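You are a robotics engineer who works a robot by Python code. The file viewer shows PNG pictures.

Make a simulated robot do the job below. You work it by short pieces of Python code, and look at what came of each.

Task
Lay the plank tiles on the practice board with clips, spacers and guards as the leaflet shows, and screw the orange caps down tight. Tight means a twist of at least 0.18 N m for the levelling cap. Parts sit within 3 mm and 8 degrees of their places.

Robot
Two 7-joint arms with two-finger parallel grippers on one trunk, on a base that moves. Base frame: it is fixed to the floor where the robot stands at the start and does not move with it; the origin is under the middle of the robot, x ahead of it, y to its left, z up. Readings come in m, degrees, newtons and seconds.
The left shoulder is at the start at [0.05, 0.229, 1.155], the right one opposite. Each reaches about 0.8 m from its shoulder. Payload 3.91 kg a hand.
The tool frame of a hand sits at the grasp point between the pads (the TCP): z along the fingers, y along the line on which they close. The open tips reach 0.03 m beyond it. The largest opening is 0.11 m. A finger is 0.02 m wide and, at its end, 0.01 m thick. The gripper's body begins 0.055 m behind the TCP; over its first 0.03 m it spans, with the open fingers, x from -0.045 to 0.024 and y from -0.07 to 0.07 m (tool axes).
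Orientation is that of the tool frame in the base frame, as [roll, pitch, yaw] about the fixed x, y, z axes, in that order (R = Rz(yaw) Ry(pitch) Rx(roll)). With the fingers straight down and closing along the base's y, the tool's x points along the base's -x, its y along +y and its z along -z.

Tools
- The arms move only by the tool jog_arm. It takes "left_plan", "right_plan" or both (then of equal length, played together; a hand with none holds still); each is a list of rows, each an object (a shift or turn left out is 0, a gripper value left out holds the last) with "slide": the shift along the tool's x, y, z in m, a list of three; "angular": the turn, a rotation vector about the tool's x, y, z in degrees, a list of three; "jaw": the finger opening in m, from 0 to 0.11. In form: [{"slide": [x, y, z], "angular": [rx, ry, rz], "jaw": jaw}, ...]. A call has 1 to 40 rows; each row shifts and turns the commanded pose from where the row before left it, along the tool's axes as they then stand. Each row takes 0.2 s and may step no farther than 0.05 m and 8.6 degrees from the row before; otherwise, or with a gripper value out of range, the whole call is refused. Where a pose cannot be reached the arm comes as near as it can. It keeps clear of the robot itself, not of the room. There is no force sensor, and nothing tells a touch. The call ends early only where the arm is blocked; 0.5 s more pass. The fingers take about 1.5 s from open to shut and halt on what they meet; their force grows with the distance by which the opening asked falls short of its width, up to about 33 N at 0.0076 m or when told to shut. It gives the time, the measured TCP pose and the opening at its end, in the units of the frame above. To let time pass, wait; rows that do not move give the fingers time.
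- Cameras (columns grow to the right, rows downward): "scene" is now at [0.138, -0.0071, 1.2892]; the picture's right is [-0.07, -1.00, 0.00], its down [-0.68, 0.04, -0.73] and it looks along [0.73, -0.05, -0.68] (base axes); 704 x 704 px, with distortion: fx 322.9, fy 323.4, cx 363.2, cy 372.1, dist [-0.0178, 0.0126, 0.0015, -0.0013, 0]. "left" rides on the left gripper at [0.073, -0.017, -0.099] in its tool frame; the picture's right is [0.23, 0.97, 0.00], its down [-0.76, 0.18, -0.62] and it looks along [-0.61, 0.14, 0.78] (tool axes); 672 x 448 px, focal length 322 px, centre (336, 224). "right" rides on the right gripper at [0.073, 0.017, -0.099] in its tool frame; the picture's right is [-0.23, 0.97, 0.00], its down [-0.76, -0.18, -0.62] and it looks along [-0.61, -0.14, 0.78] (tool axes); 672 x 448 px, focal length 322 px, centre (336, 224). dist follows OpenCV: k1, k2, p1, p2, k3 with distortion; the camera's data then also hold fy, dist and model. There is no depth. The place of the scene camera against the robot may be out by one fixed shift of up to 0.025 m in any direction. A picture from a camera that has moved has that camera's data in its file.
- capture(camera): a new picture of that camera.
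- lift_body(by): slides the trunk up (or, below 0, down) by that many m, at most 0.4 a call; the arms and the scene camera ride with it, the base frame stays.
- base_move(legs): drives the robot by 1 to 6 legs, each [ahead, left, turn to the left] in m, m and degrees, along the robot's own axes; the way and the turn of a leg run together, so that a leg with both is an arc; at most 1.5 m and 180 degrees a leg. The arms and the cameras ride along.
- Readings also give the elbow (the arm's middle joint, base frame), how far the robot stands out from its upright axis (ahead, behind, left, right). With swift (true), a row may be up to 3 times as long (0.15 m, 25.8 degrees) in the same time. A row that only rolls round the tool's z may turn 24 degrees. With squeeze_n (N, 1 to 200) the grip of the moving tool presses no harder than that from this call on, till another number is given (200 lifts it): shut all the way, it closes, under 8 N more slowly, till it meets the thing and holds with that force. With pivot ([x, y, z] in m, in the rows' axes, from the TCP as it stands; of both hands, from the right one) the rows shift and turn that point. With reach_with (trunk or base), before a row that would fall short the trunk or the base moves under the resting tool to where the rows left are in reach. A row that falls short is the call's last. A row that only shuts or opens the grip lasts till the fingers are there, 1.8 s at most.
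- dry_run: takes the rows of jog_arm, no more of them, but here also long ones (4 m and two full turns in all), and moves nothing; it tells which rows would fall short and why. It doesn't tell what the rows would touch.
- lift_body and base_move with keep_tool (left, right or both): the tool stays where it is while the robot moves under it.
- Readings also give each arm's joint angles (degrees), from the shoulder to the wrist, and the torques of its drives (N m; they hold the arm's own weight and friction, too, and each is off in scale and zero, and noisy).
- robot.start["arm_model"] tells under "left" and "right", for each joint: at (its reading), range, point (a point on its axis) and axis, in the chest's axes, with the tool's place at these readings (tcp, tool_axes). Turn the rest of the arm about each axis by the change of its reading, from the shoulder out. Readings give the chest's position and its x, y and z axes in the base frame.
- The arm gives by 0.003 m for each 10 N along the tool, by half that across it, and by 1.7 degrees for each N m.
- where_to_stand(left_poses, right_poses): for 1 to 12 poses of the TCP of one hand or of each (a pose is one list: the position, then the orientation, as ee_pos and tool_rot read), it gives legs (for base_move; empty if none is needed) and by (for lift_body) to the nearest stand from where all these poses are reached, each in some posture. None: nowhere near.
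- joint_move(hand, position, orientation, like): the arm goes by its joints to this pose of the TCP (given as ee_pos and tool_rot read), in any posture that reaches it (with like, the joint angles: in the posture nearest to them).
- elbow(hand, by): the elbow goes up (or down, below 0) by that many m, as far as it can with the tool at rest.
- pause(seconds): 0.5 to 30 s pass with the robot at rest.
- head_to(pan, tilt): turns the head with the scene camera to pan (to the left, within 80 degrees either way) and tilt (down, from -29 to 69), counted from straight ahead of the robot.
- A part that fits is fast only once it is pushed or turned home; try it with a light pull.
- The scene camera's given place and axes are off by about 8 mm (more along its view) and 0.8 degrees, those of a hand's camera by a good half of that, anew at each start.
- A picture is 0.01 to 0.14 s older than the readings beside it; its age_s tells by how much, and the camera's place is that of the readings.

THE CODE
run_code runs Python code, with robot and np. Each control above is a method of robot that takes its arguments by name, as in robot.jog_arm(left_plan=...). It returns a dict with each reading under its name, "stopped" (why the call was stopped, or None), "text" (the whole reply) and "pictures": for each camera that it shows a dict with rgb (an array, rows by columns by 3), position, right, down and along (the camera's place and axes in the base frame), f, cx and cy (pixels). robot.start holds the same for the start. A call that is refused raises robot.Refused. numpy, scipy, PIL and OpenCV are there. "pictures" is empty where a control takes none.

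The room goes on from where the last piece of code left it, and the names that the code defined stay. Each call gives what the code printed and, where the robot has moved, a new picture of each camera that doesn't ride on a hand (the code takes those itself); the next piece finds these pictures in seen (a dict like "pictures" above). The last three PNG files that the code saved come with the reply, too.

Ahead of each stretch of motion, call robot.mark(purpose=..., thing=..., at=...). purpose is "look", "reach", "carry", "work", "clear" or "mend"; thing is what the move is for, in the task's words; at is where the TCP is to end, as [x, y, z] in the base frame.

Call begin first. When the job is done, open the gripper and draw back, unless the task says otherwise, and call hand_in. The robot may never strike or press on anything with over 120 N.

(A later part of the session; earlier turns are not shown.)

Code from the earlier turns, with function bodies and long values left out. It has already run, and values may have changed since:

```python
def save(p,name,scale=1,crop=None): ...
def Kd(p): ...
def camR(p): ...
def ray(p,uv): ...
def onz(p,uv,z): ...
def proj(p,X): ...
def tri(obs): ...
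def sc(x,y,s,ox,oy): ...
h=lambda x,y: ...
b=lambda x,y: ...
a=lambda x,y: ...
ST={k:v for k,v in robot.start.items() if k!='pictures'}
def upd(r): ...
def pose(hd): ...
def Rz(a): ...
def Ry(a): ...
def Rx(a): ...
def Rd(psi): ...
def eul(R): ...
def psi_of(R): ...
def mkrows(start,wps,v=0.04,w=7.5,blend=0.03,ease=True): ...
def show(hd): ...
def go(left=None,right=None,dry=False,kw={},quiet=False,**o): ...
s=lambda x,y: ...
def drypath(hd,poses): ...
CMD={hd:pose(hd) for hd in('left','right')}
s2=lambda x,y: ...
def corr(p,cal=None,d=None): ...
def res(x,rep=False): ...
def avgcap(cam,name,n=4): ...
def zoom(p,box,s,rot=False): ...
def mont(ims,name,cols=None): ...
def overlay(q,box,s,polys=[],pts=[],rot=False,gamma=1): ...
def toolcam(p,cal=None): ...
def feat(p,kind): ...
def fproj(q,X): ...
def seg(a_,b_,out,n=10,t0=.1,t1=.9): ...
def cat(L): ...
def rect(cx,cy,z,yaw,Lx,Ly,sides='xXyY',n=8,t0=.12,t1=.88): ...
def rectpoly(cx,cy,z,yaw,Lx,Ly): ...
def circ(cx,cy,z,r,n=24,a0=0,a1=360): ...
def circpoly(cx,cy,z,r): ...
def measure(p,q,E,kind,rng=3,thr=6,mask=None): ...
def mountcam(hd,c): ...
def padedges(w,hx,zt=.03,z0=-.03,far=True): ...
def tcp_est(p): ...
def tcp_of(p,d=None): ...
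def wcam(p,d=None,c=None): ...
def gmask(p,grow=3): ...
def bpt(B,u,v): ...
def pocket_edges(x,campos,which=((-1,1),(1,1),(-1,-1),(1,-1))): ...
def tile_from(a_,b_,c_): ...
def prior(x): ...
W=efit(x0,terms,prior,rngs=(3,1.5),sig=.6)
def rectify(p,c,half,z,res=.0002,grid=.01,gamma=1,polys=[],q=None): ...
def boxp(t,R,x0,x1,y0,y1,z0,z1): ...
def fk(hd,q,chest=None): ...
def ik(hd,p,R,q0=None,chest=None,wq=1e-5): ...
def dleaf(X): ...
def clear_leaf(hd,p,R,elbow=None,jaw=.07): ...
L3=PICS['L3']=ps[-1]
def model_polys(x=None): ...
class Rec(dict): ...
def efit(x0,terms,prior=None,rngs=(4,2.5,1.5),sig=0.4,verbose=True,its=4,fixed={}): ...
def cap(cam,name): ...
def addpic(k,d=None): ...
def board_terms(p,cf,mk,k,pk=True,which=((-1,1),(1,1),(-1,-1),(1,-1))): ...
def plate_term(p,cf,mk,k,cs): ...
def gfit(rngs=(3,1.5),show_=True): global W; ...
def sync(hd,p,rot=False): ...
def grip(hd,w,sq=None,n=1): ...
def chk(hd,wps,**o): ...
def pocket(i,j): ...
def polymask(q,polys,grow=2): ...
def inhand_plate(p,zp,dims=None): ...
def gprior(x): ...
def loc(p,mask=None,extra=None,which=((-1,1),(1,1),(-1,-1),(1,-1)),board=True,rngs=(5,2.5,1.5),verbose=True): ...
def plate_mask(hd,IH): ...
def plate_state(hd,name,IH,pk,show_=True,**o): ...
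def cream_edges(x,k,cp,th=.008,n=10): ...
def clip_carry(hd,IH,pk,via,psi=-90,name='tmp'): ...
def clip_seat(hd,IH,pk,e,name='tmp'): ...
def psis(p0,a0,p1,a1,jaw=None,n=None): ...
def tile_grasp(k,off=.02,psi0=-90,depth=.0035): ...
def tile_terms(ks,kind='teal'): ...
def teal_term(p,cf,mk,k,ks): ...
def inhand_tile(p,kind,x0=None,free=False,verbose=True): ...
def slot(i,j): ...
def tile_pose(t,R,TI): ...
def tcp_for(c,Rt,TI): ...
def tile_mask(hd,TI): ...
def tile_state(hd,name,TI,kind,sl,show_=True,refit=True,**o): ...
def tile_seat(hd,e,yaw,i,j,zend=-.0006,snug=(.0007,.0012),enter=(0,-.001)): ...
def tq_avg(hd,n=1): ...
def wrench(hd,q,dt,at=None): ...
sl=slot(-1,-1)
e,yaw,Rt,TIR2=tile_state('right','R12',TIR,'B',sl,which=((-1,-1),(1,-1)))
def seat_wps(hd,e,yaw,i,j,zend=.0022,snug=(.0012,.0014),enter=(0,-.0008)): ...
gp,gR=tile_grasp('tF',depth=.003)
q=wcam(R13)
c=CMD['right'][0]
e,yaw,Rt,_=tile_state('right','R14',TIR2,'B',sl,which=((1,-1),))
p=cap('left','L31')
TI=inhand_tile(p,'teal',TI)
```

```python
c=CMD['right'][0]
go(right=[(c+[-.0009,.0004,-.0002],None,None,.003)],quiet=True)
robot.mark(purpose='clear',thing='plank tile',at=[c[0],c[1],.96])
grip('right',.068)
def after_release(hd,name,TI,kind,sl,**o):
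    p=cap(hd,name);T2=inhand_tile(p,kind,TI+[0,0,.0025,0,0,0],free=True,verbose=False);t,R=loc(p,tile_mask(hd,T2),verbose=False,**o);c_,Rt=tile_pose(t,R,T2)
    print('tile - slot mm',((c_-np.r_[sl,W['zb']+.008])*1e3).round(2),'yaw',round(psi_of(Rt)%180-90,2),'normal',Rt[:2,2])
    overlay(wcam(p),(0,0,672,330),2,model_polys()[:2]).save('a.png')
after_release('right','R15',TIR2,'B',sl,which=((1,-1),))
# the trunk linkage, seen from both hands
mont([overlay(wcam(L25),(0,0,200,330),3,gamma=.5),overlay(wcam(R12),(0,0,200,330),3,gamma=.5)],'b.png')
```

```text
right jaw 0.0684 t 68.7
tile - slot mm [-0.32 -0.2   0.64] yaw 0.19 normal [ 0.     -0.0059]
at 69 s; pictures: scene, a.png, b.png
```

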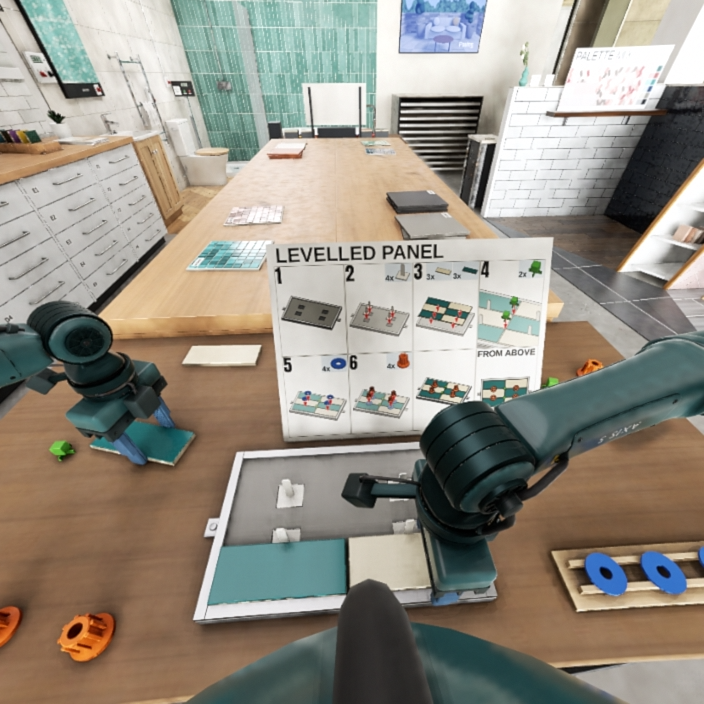

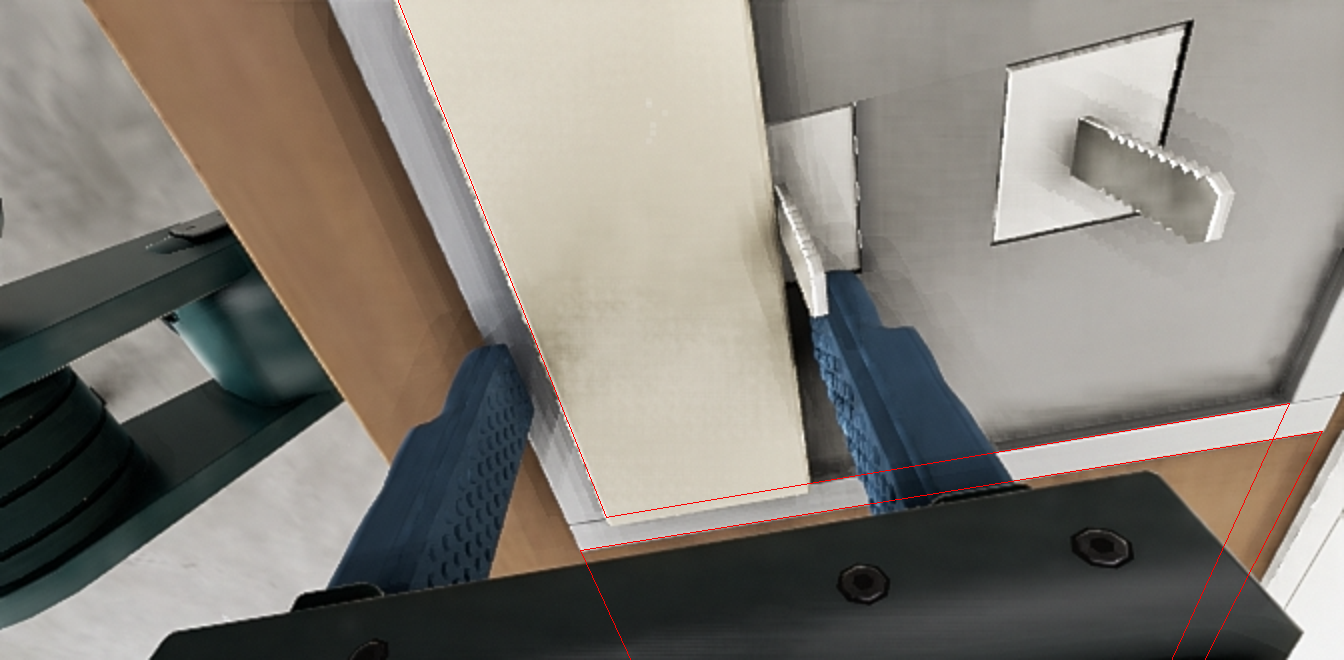

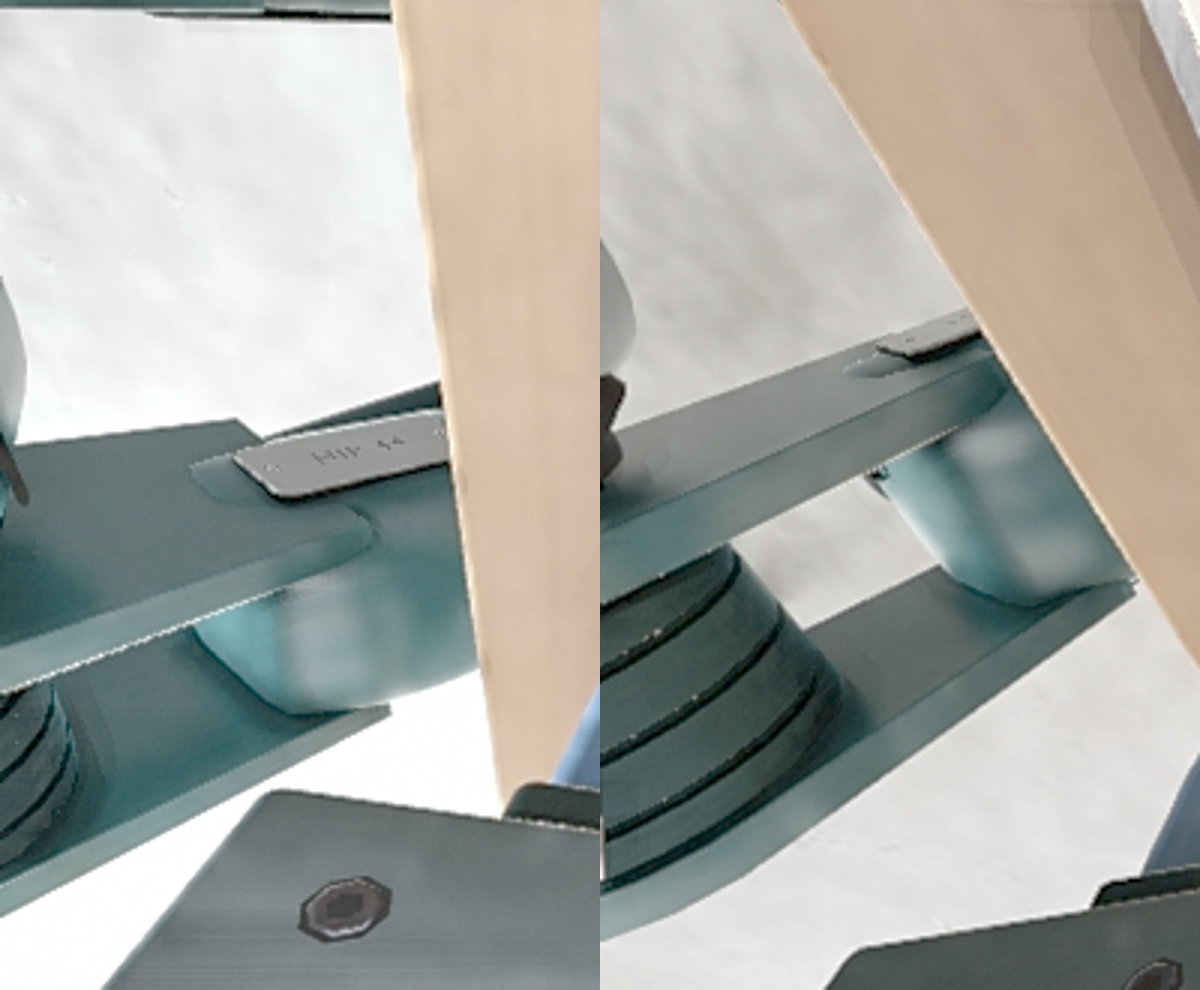

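```python
qa,qb=wcam(L25),wcam(R12);u=lambda x,y:sc(x,y,3,0,0)
print('label screw',tri([(qa,u(272,469)),(qb,u(310,339))]))
def ony(q,uv,y): o,v=ray(q,uv);return o+v*(y-o[1])/v[1]
X,_=tri([(qa,u(272,469)),(qb,u(310,339))]);yl=X[1];yr=-.2-yl
print('left plate front-top edge',[ony(qa,u(*a_),yl) for a_ in((0,655),(200,580),(360,520))],[ony(qb,u(*a_),yl) for a_ in((0,525),(200,445),(380,365))])
print('right plate front edge',[ony(qa,u(*a_),yr) for a_ in((0,917),(200,810),(390,717))],[ony(qb,u(*a_),yr) for a_ in((0,930),(250,790),(537,595))])
q=wcam(S1);top=onz(q,s(700,645),.848);print(top);o,v=ray(q,s(700,660));print('table front lower edge',o+v*(top[0]-o[0])/v[0])
print([ (L25['position'],R12['position'])])
```

```text
label screw (array([ 0.2407, -0.1734,  0.6717]), [[1.4, -0.3], [-1.2, 0.7]])
left plate front-top edge [array([ 0.2332, -0.1734,  0.7887]), array([ 0.2566, -0.1734,  0.7426]), array([ 0.281 , -0.1734,  0.6946])] [array([ 0.2332, -0.1734,  0.795 ]), array([ 0.2693, -0.1734,  0.767 ]), array([ 0.3016, -0.1734,  0.7292])]
right plate front edge [array([ 0.4065, -0.0266,  0.9577]), array([ 0.413 , -0.0266,  0.9453]), array([ 0.4217, -0.0266,  0.9308])] [array([ 0.6719, -0.0266,  1.0961]), array([ 0.6454, -0.0266,  1.1191]), array([ 0.6128, -0.0266,  1.165 ])]
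[0.3886 0.0066 0.848 ]
table front lower edge [0.3886 0.0073 0.8255]
[(array([0.4672, 0.0464, 1.0048]), array([ 0.4994, -0.1071,  1.004 ]))]
at 69 s; pictures: none, as the robot has not moved
```

```python
mont([overlay(wcam(p),(0,0,220,340),2,gamma=.5) for p in(R7,R12,L25,L20,L16)]+[overlay(wcam(R3),(452,108,672,448),2,gamma=.5)],'a.png',3)
qc=wcam(R7)
print('far plate corner',tri([(qa,u(390,706)),(qb,u(537,590))]),'near plate back corner',tri([(qa,u(235,420)),(qb,u(290,333))]))
print('corner R7',tri([(qa,u(390,706)),(qc,h(306,443))]),tri([(qa,u(235,420)),(qc,h(172,270))]))
```

```text
far plate corner (array([ 0.2672, -0.2828,  0.6762]), [[0.7, -0.2], [-0.6, 0.4]]) near plate back corner (array([ 0.2089, -0.176 ,  0.6383]), [[1.6, -0.3], [-1.3, 0.7]])
corner R7 (array([ 0.2677, -0.2756,  0.6936]), [[-6.6, 4.5], [4.6, -6.0]]) (array([ 0.2069, -0.1768,  0.6388]), [[-0.4, 0.1], [0.3, -0.2]])
at 69 s; pictures: a.png
```

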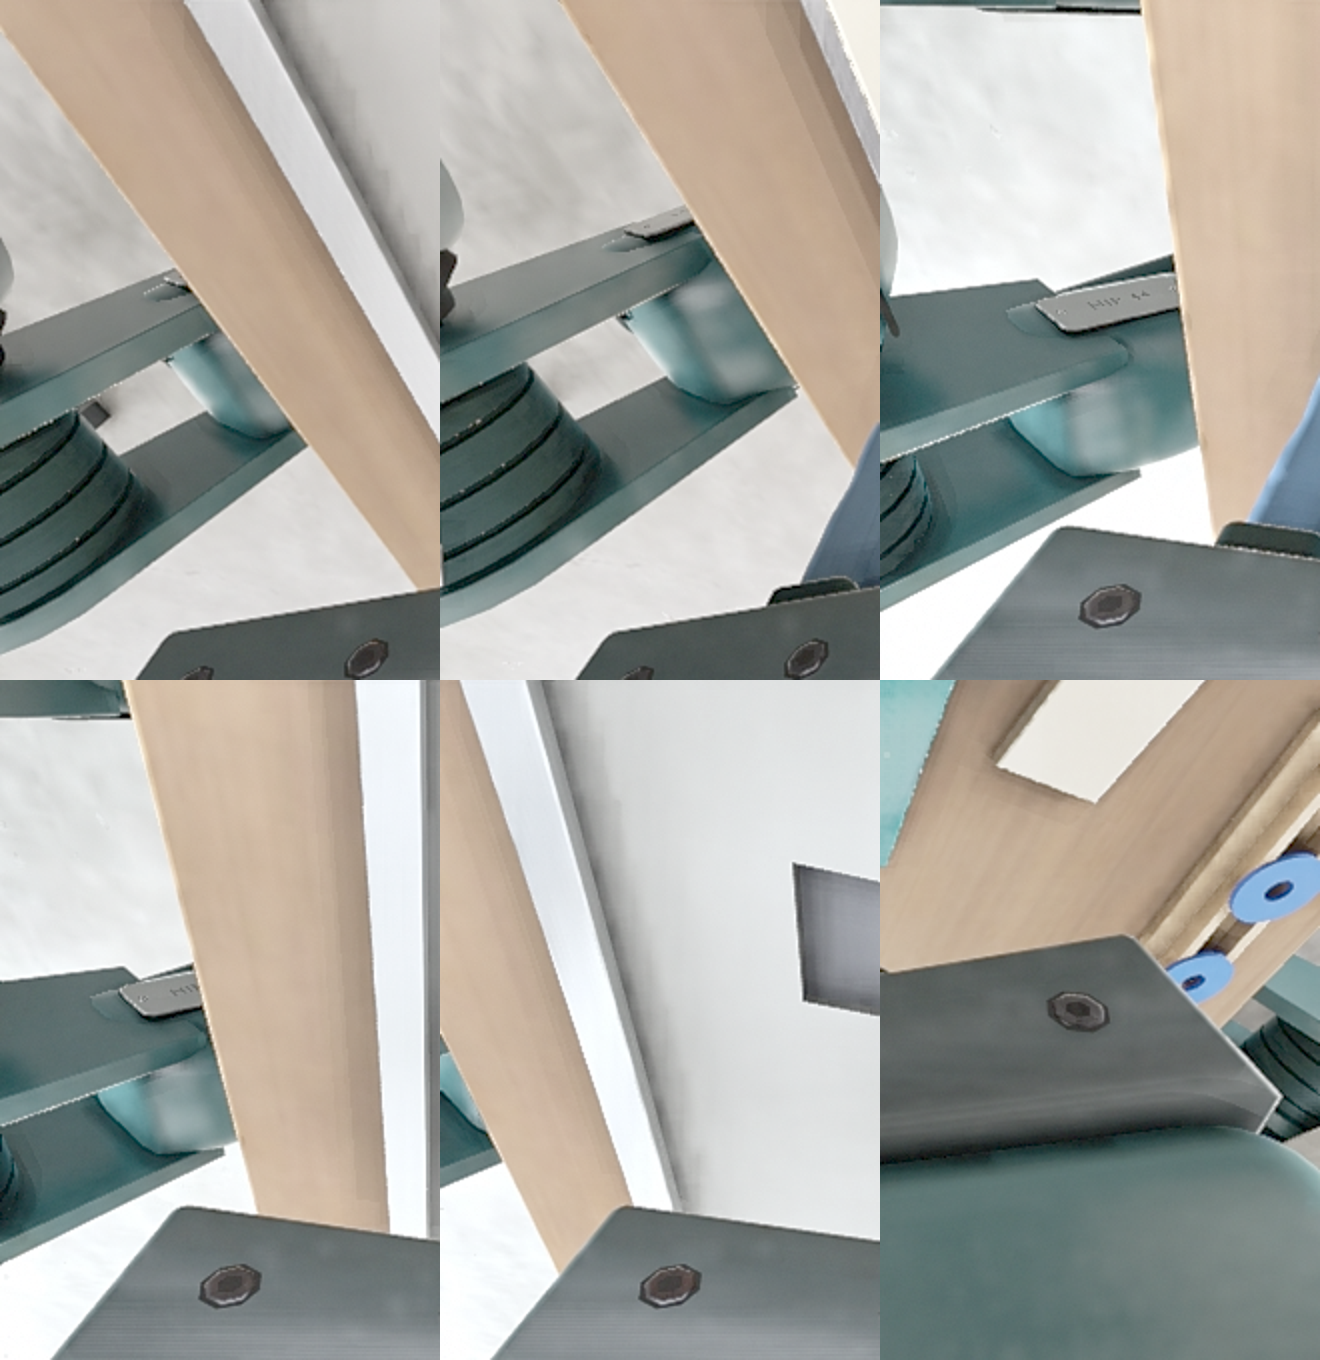

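```python
mont([overlay(wcam(L3),(300,215,580,335),5,gamma=2.5),overlay(wcam(R3),(165,195,445,315),5,gamma=1.2)],'a.png',1)
mont([overlay(wcam(L14),(70,110,350,300),4,gamma=2.5),overlay(wcam(L2),(0,60,280,250),4,gamma=3)],'b.png',1)
q=wcam(L3);P=onz(q,h(1028,597),.851);print(P,ony(q,h(1035,640),P[1]));print(onz(wcam(L14),h(195,447),.851),onz(wcam(L14),h(410,537),.851),onz(wcam(R3),h(580,522),.851),onz(wcam(R3),h(730,535),.851))
```

```text
[ 0.8605 -0.073   0.851 ] [ 0.8535 -0.073   0.8744]
[ 0.7024 -0.0716  0.851 ] [ 0.788  -0.0682  0.851 ] [ 0.8284 -0.3254  0.851 ] [ 0.7352 -0.324   0.851 ]
at 69 s; pictures: a.png, b.png
```

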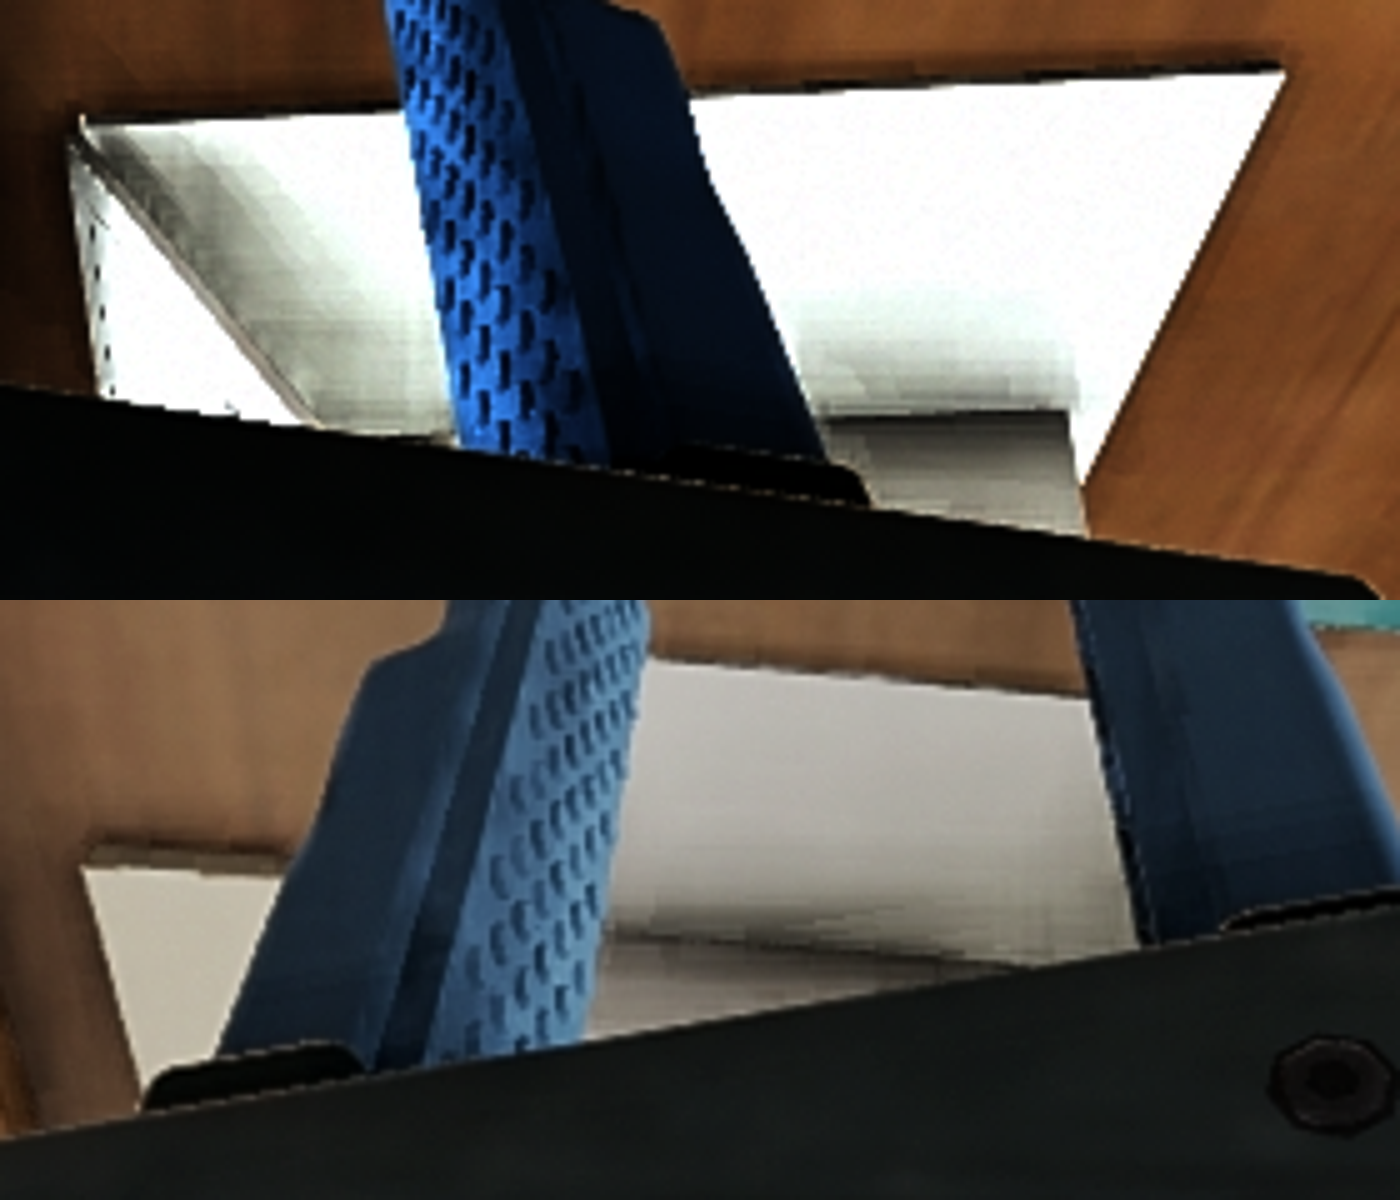

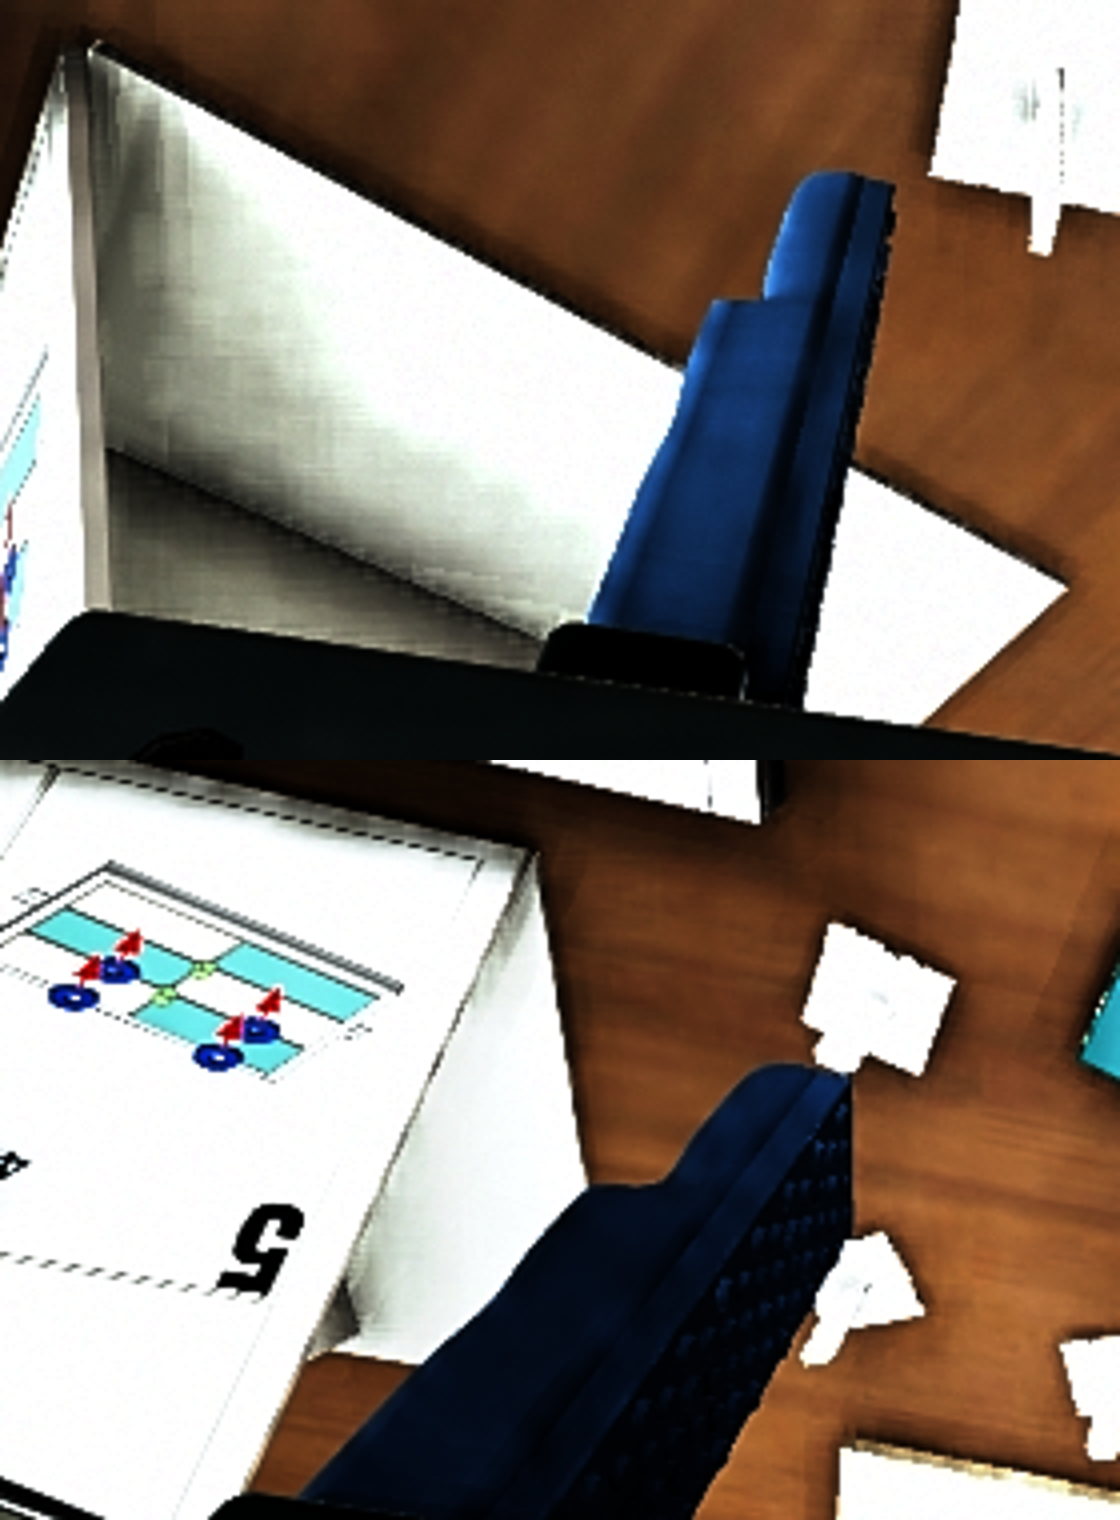

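```python
_dleaf0=dleaf
def dleaf(X):
    X=np.atleast_2d(X);o=np.array([.861,-.324,.851]);u=np.array([-.062,0,.21]);L=np.linalg.norm(u);u=u/L
    a_=np.clip((X-o)@u,0,L);b_=np.clip(X[:,1]-o[1],0,.252)
    return np.minimum(_dleaf0(X),np.linalg.norm(X-(o+a_[:,None]*u+b_[:,None]*np.array([0,1.,0])),axis=1))
q3,q4=wcam(R3),wcam(R4);print(onz(q3,h(362,497),W['zt']),onz(q4,h(346,545),W['zt']),onz(q4,h(425,549),W['zt']),onz(q4,h(359,599),W['zt']))
tH=np.array([.922,-.264,1.8])
def lean_grasp(x,lean,off=.02,depth=.0055,psi0=-90):
    """hand leaning toward the tile's -y end; 'off' places the low fingertip corner along the tile, depth its depth under the top"""
    Z=Rz(x[2]);R=Z@Rx(lean)@Rd(psi0);cx=-.0095 if R[2,0]>0 else .0095
    corner=np.r_[x[:2],W['zt']-depth]+Z@[0,-off,0];return corner-R@[cx,0,.03],R
print(lean_grasp(tH,30))
qs=np.array([90,39,-96,48,-86,86,-90.])
for bx,by,hd_ in((.24,-.28,25),(.24,-.33,25),(.24,-.33,32),(.25,-.36,25),(.24,-.38,30)):
    ch=(np.array([bx,by,1.158]),Rz(hd_))
    for lean in(25,32,40):
        p,R=lean_grasp(tH,lean,.026);q,e=ik('right',p,R,qs,ch);el=fk('right',q,ch)[2][3]
        print((bx,by,hd_),lean,q.round(0),round(e,4),el.round(3),clear_leaf('right',p,R,el))
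```

```text
[ 0.9536 -0.3374  0.8562] [ 0.9534 -0.3383  0.8562] [ 0.9205 -0.3399  0.8562] [ 0.9538 -0.302   0.8562]
(array([ 0.9228, -0.2908,  0.8814]), array([[-0.0272,  0.9995, -0.0157],
       [ 0.8656,  0.0314,  0.4998],
       [ 0.5   ,  0.    , -0.866 ]]))
(0.24, -0.28, 25) 25 [ 78.  42. -88.  54. -72.  66. -61.] 0.0 [ 0.68  -0.539  1.108] [ 0.011  0.091  0.054 -0.013]
(0.24, -0.28, 25) 32 [ 75.  44. -85.  55. -66.  64. -66.] 0.0 [ 0.675 -0.553  1.099] [0.011 0.092 0.056 0.006]
(0.24, -0.28, 25) 40 [ 71.  46. -81.  54. -59.  62. -73.] 0.0 [ 0.668 -0.564  1.087] [0.011 0.092 0.061 0.026]
(0.24, -0.33, 25) 25 [ 78.  34. -88.  49. -73.  66. -58.] 0.0 [ 0.686 -0.549  1.105] [ 0.011  0.091  0.054 -0.009]
(0.24, -0.33, 25) 32 [ 76.  37. -84.  51. -68.  63. -63.] 0.0 [ 0.682 -0.566  1.095] [0.011 0.092 0.056 0.011]
(0.24, -0.33, 25) 40 [ 72.  40. -80.  51. -62.  61. -69.] 0.0 [ 0.677 -0.58   1.083] [0.011 0.092 0.061 0.033]
(0.24, -0.33, 32) 25 [ 78.  48. -90.  61. -72.  63. -54.] 0.0 [ 0.703 -0.568  1.113] [ 0.011  0.091  0.054 -0.001]
(0.24, -0.33, 32) 32 [ 75.  51. -87.  62. -66.  59. -59.] 0.0 [ 0.698 -0.583  1.106] [0.011 0.092 0.056 0.018]
(0.24, -0.33, 32) 40 [ 71.  53. -83.  61. -58.  56. -67.] 0.0 [ 0.691 -0.597  1.095] [0.011 0.092 0.061 0.04 ]
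(0.25, -0.36, 25) 25 [ 79.  31. -88.  50. -75.  65. -54.] 0.0 [ 0.698 -0.564  1.104] [ 0.011  0.091  0.054 -0.002]
(0.25, -0.36, 25) 32 [ 76.  35. -85.  52. -70.  61. -59.] 0.0 [ 0.694 -0.582  1.095] [0.011 0.092 0.056 0.018]
(0.25, -0.36, 25) 40 [ 72.  37. -81.  53. -64.  58. -65.] 0.0 [ 0.689 -0.598  1.082] [0.011 0.092 0.061 0.041]
(0.24, -0.38, 30) 25 [ 78.  36. -88.  52. -74.  64. -53.] 0.0 [ 0.704 -0.57   1.106] [0.011 0.091 0.054 0.   ]
(0.24, -0.38, 30) 32 [ 76.  40. -85.  54. -69.  60. -57.] 0.0 [ 0.7   -0.589  1.097] [0.011 0.092 0.056 0.021]
(0.24, -0.38, 30) 40 [ 72.  42. -82.  54. -63.  57. -64.] 0.0 [ 0.695 -0.606  1.085] [0.011 0.092 0.061 0.043]
at 69 s; pictures: none, as the robot has not moved
```

```python
c=CMD['right'][0]
wr=[([c[0],c[1]-.002,.965],None,None,.025),([.52,-.36,.985],Rd(-104),.07),([.56,-.53,1.0],Rd(-118),None)]
TI[0]=.02;TI[2]=.0266
sl=slot(1,1);c=CMD['left'][0];tg,R=tcp_for(np.r_[sl+[.003,0],W['zr']+.0108],Rd(-90+W['B'][2]),TI)
wl=[([c[0],c[1],.94],None,None,.02),([.635,.12,.962],Rd(-96),None,.03),([tg[0],tg[1],.96],R,None,.035),(tg,None,None,.018)]
assert chk('left',wl)>.012 and chk('right',wr)>.012
robot.mark(purpose='carry',thing='plank tile',at=np.r_[sl+[0,-.02],.9].tolist())
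go(left=wl,right=wr,blend=.015)
e,yaw,Rt,TI2=tile_state('left','L32',TI,'teal',sl,which=((-1,1),(1,1)))
```

```text
left 16 rows; leaflet clearance 0.025, ik err 0.0000 q end [ 77.  29. -87. 112.  78. -91.  -7.]
right 13 rows; leaflet clearance 0.138, ik err 0.0000 q end [ 92.  94. -85. 119. -87.  96. -37.]
left p [ 0.6136 -0.0291  0.9042] psi -90.2 tiltvec [-0.002  0.003] err mm [ 0.9  0.4 -1.4] rot err [-0.   0.1 -0.3] jaw 0.0574 
   q [76.5, 29.2, -86.4, 112.2, 78.0, -92.0, -7.9] tq [12.07, 0.35, 6.67, 2.21, -0.08, 0.04, -0.12] elbow [0.555, 0.2612, 1.0891]
right p [ 0.5586 -0.5313  1.0015] psi -117.8 tiltvec [-0.005  0.001] err mm [-1.4 -1.3  1.5] rot err [0.1 0.3 0.2] jaw 0.0701 
   q [86.6, 94.2, -79.5, 118.9, -86.3, 96.3, -37.1] tq [7.31, 1.05, 6.48, -0.42, -0.03, -0.01, 0.02] elbow [0.2795, -0.6401, 1.1571]
t 72.5 chest [0.231, -0.1006, 1.1553]
fit 0:67/0.13
tile in hand [19.5234  0.1518 26.9596] [ 0.0547 -0.0717  0.2299]
fit out:7/0.08 pk:17/0.23
d [ 0.3565  0.3532 -0.1833  0.0999  0.2813 -0.8485] sd [0.0934 0.1081 0.1477 1.2993 1.2267 0.9655]
L32 tile - slot mm [ 3.11 -0.42  5.33] yaw -0.40 normal [-0.0033  0.0032] true-cmd [ 0.07  0.05 -1.81] tq [12.07, 0.35, 6.67, 2.21, -0.08, 0.04, -0.12] jaw 0.0574
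at 72 s; pictures: scene, a.png
```

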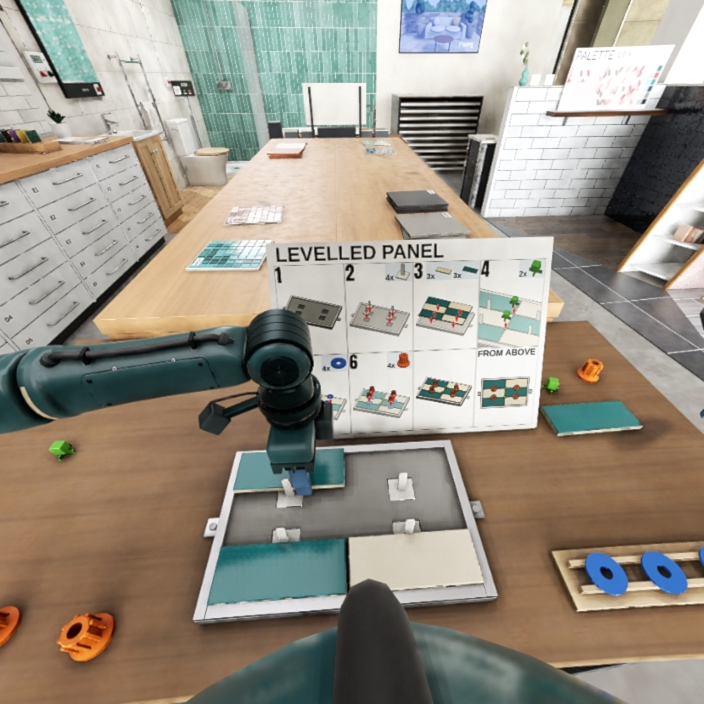

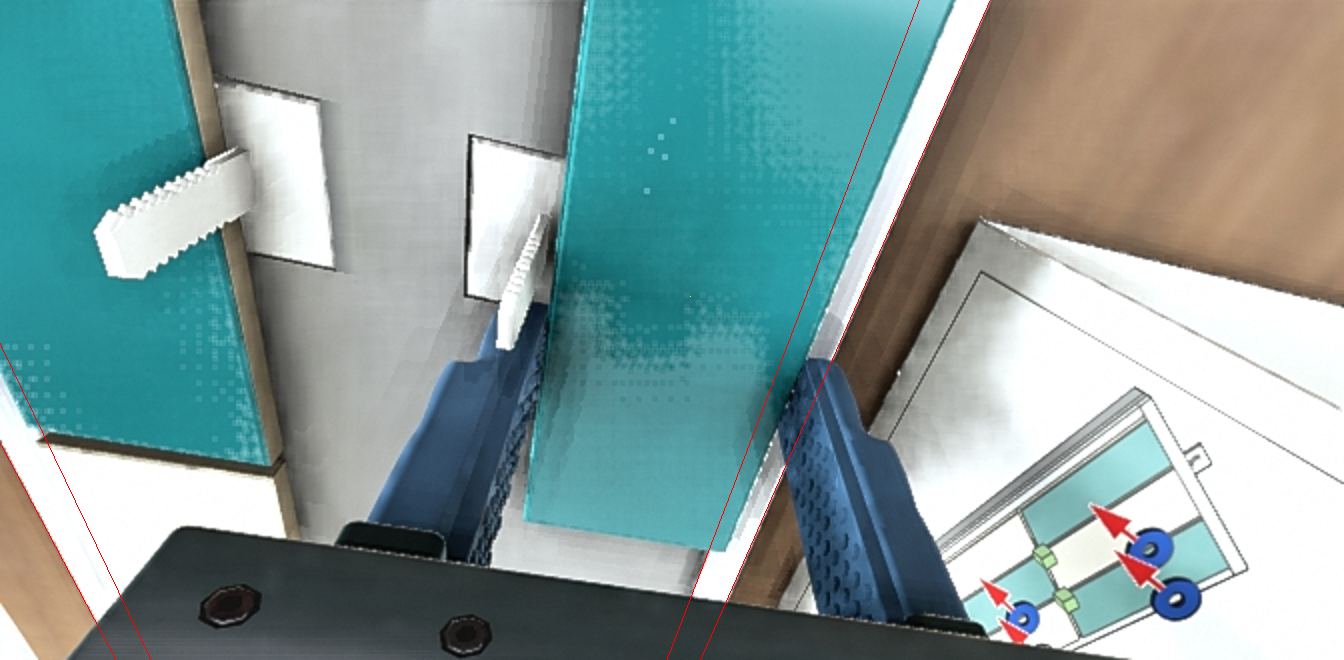

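```python
def seat_wps(hd,e,yaw,i,j,zend=.0024,snug=(.0012,.0012),enter=(0,-.0008)):
    c,R=CMD[hd];b_=c-e;R=Rz(-yaw)@R
    en=np.array([i*enter[0],j*enter[1],0]);sn=np.array([i*snug[0],j*snug[1],0])
    return [(b_+en+[0,0,.0063],R,None,.0025),(b_+en+[0,0,zend+.0004],R,None,.002),(b_+[sn[0],en[1]*.3,zend],R,None,.0015),(b_+sn+[0,0,zend],R,None,.0015)]
go(left=seat_wps('left',e+[0,.0003,0],yaw,1,1),blend=0,quiet=True)
e,yaw,Rt,_=tile_state('left','L33',TI2,'teal',sl,which=((-1,1),(1,1)));print(wrench('left',L33['q'],np.array(L33['tq'])-L32['tq']))
```

```text
fit 0:67/0.10
tile in hand [19.3982  0.1531 26.9744] [0.045  0.006  0.2289]
fit out:7/0.16 in:2/1.03 pk:12/0.21
d [ 0.2342  0.7274 -0.3745 -0.8729  1.0615 -0.8619] sd [0.097  0.1098 0.1468 1.2989 1.2307 0.9534]
L33 tile - slot mm [0.72 0.1  2.82] yaw -0.08 normal [-0.0046  0.0022] true-cmd [-0.27 -0.57 -1.33] tq [11.46, 0.83, 6.6, 1.5, -0.3, -0.11, -0.08] jaw 0.0574
(array([-1.89, -0.29,  1.22, -0.11, -0.22, -0.04]), array([1.15, 1.68, 0.84, 0.37, 0.26, 0.04]))
at 74 s; pictures: scene, a.png
```

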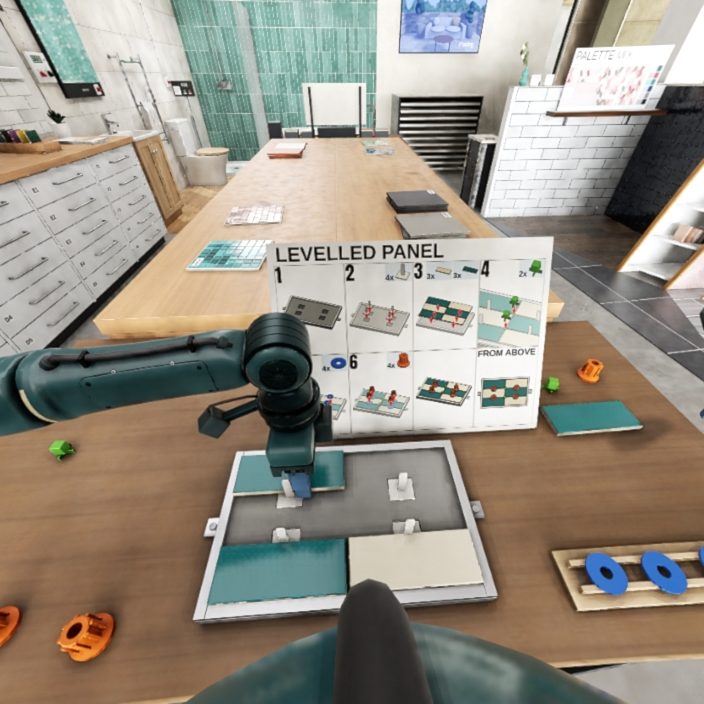

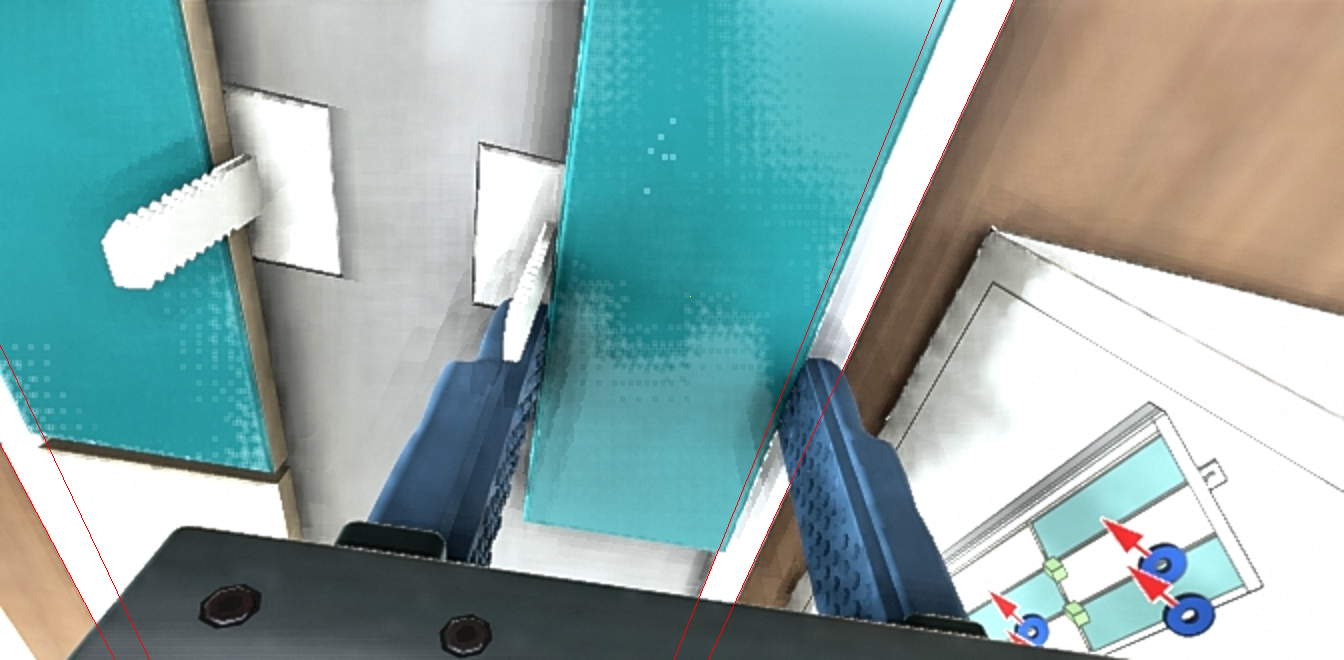

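```python
c=CMD['left'][0]
robot.mark(purpose='clear',thing='plank tile',at=[.60,.16,1.0])
grip('left',.068);after_release('left','L34',TI2,'teal',sl,which=((-1,1),(1,1)))
wl=[([c[0],c[1]-.002,.965],None,None,.025),([.60,.16,1.0],Rd(-100),.08)]
assert chk('left',wl)>.012
go(left=wl,quiet=True)
cap('scene','S5');zoom(S5,(185,430,505,635),4).save('b.png')
def base_to(x,y,hdg,**kw):
    bx,by,bh=ST['robot x, y, heading'];th=np.radians(hdg-bh);d=Rz(-bh)[:2,:2]@[x-bx,y-by]
    if abs(th)>1e-3:
        V=np.array([[np.sin(th),-(1-np.cos(th))],[1-np.cos(th),np.sin(th)]])/th;da=np.linalg.solve(V,d)
    else: da=d
    return d,da,hdg-bh
print(ST['robot x, y, heading'],base_to(.235,-.33,30))
```

```text
left jaw 0.0685 t 74.3
tile - slot mm [-0.16 -0.02  0.48] yaw 0.05 normal [0.0002 0.0062]
left 9 rows; leaflet clearance 0.031, ik err 0.0000 q end [ 83.  65. -75. 124.  92. -99. -42.]
[0.2319, -0.0978, -0.0] (array([ 0.0031, -0.2322]), array([-0.0578, -0.2277]), 30.0)
at 77 s; pictures: scene, a.png, b.png
```

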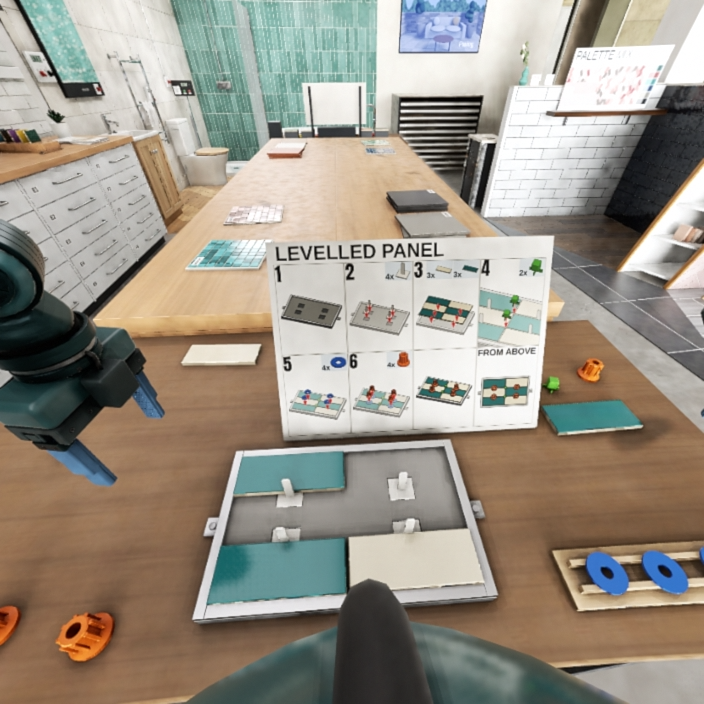

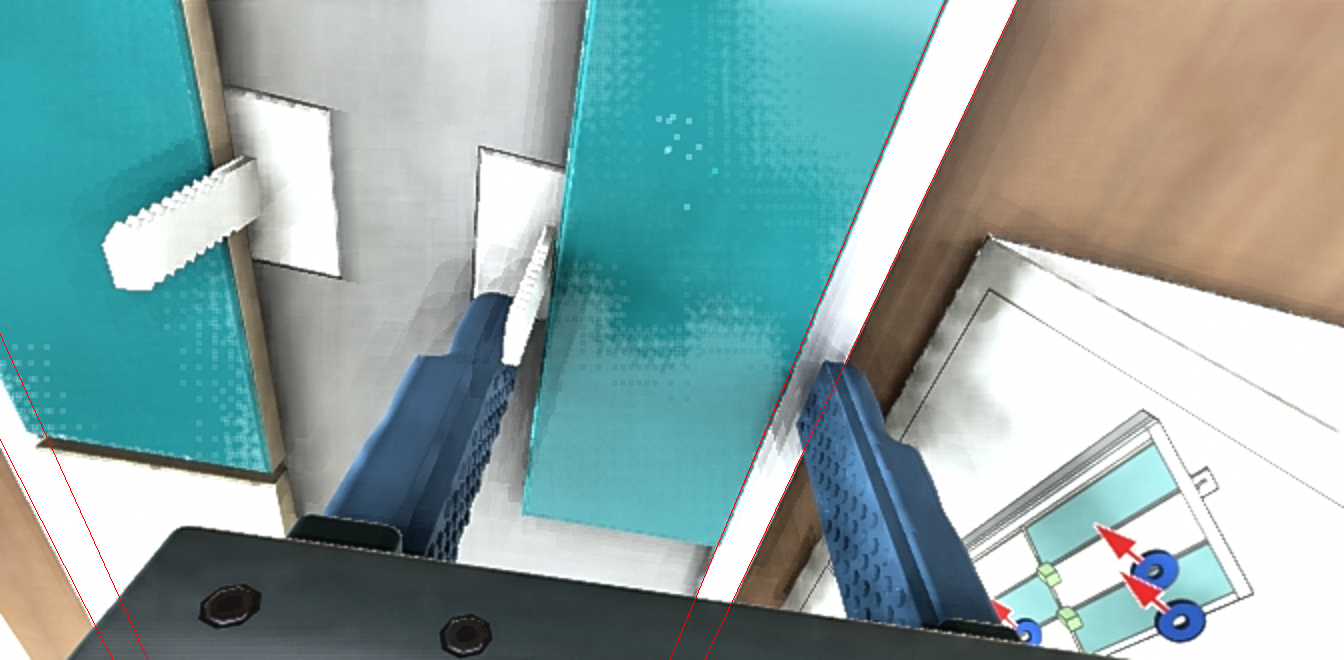

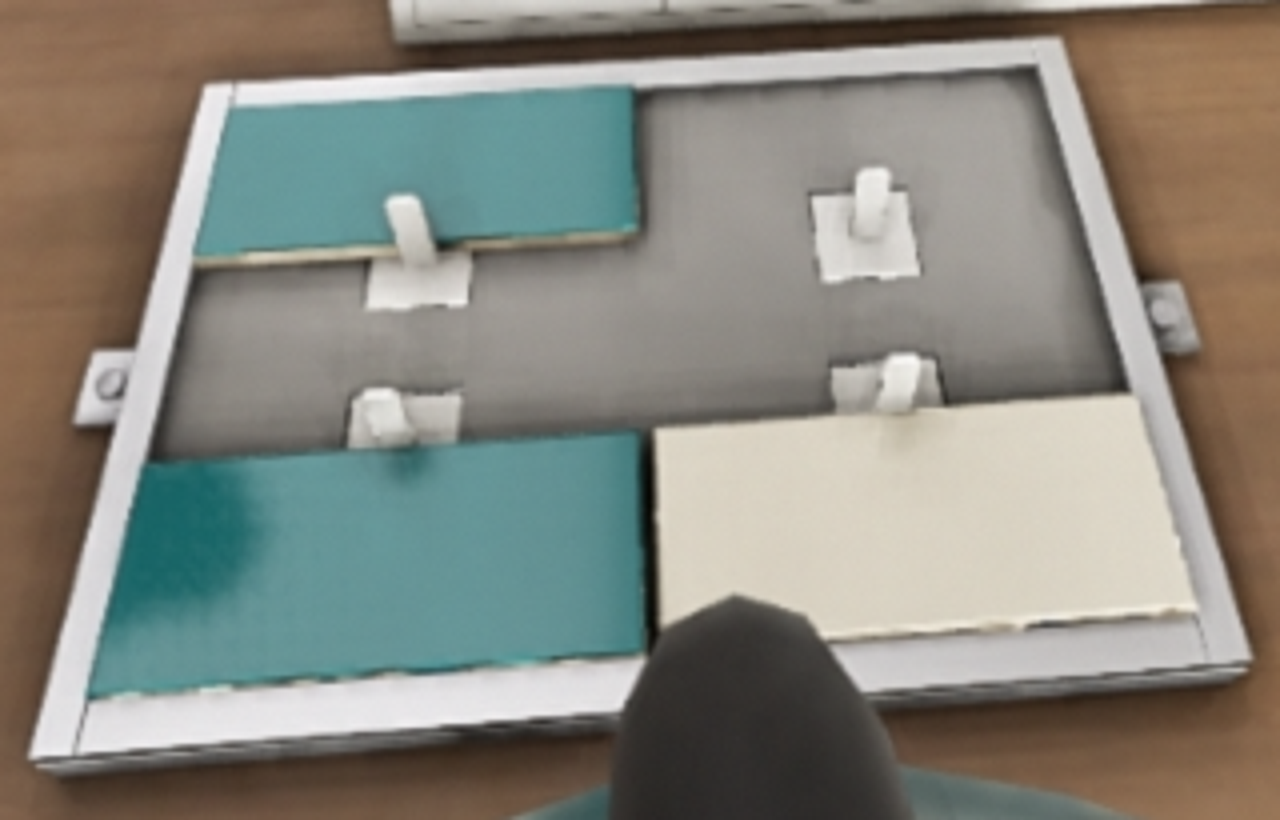

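```python
def base_go(x,y,hdg):
    d,da,dh=base_to(x,y,hdg);old={hd:pose(hd) for hd in CMD};h0=np.degrees(np.arctan2(ST['chest axes'][0][1],ST['chest axes'][0][0]))
    r=upd(robot.base_move(legs=[[float(da[0]),float(da[1]),float(dh)]]))
    print(r['stopped'],ST['robot x, y, heading'],ST['chest position'],ST['chest axes'],ST['time_s'])
    for hd in CMD:
        t,R=pose(hd);dpsi=psi_of(R)-psi_of(old[hd][1]);CMD[hd]=(t,Rz(dpsi)@CMD[hd][1]);show(hd)
gp,gR=lean_grasp(tH,31,.027,.0045)
robot.mark(purpose='reach',thing='plank tile',at=gp.tolist())
base_go(.235,-.33,30)
p=cap('right','R16');save(p,'a.png',2)
```

```text
stopped in leg 1: the robot was blocked (the scanner: something stands in the base's way); the commanded pose is now the measured one [0.2247, -0.2905, 24.8] [0.2249, -0.2949, 1.1527] [[0.9075, 0.4201, 0.0], [-0.4201, 0.9075, 0.0], [0.0, 0.0, 1.0]] 83.0
left p [0.4509 0.0969 0.9988] psi -75.4 tiltvec [-0.002 -0.   ] err mm [0. 0. 0.] rot err [-0.   0.1 -0.5] jaw 0.0804 
   q [83.6, 64.8, -75.2, 123.9, 92.8, -99.1, -41.4] tq [8.08, 1.15, 5.66, 0.65, -0.14, 0.12, -0.11] elbow [0.1976, 0.2448, 1.1419]
right p [ 0.702  -0.5491  1.0005] psi -93.2 tiltvec [-0.005 -0.001] err mm [0. 0. 0.] rot err [-0.1  0.3  0.2] jaw 0.0701 
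   q [86.8, 94.2, -79.4, 118.8, -86.2, 96.5, -37.1] tq [6.87, 0.77, 6.5, -0.72, 0.0, 0.01, 0.01] elbow [0.494, -0.7636, 1.1578]
at 83 s; pictures: scene, a.png
```

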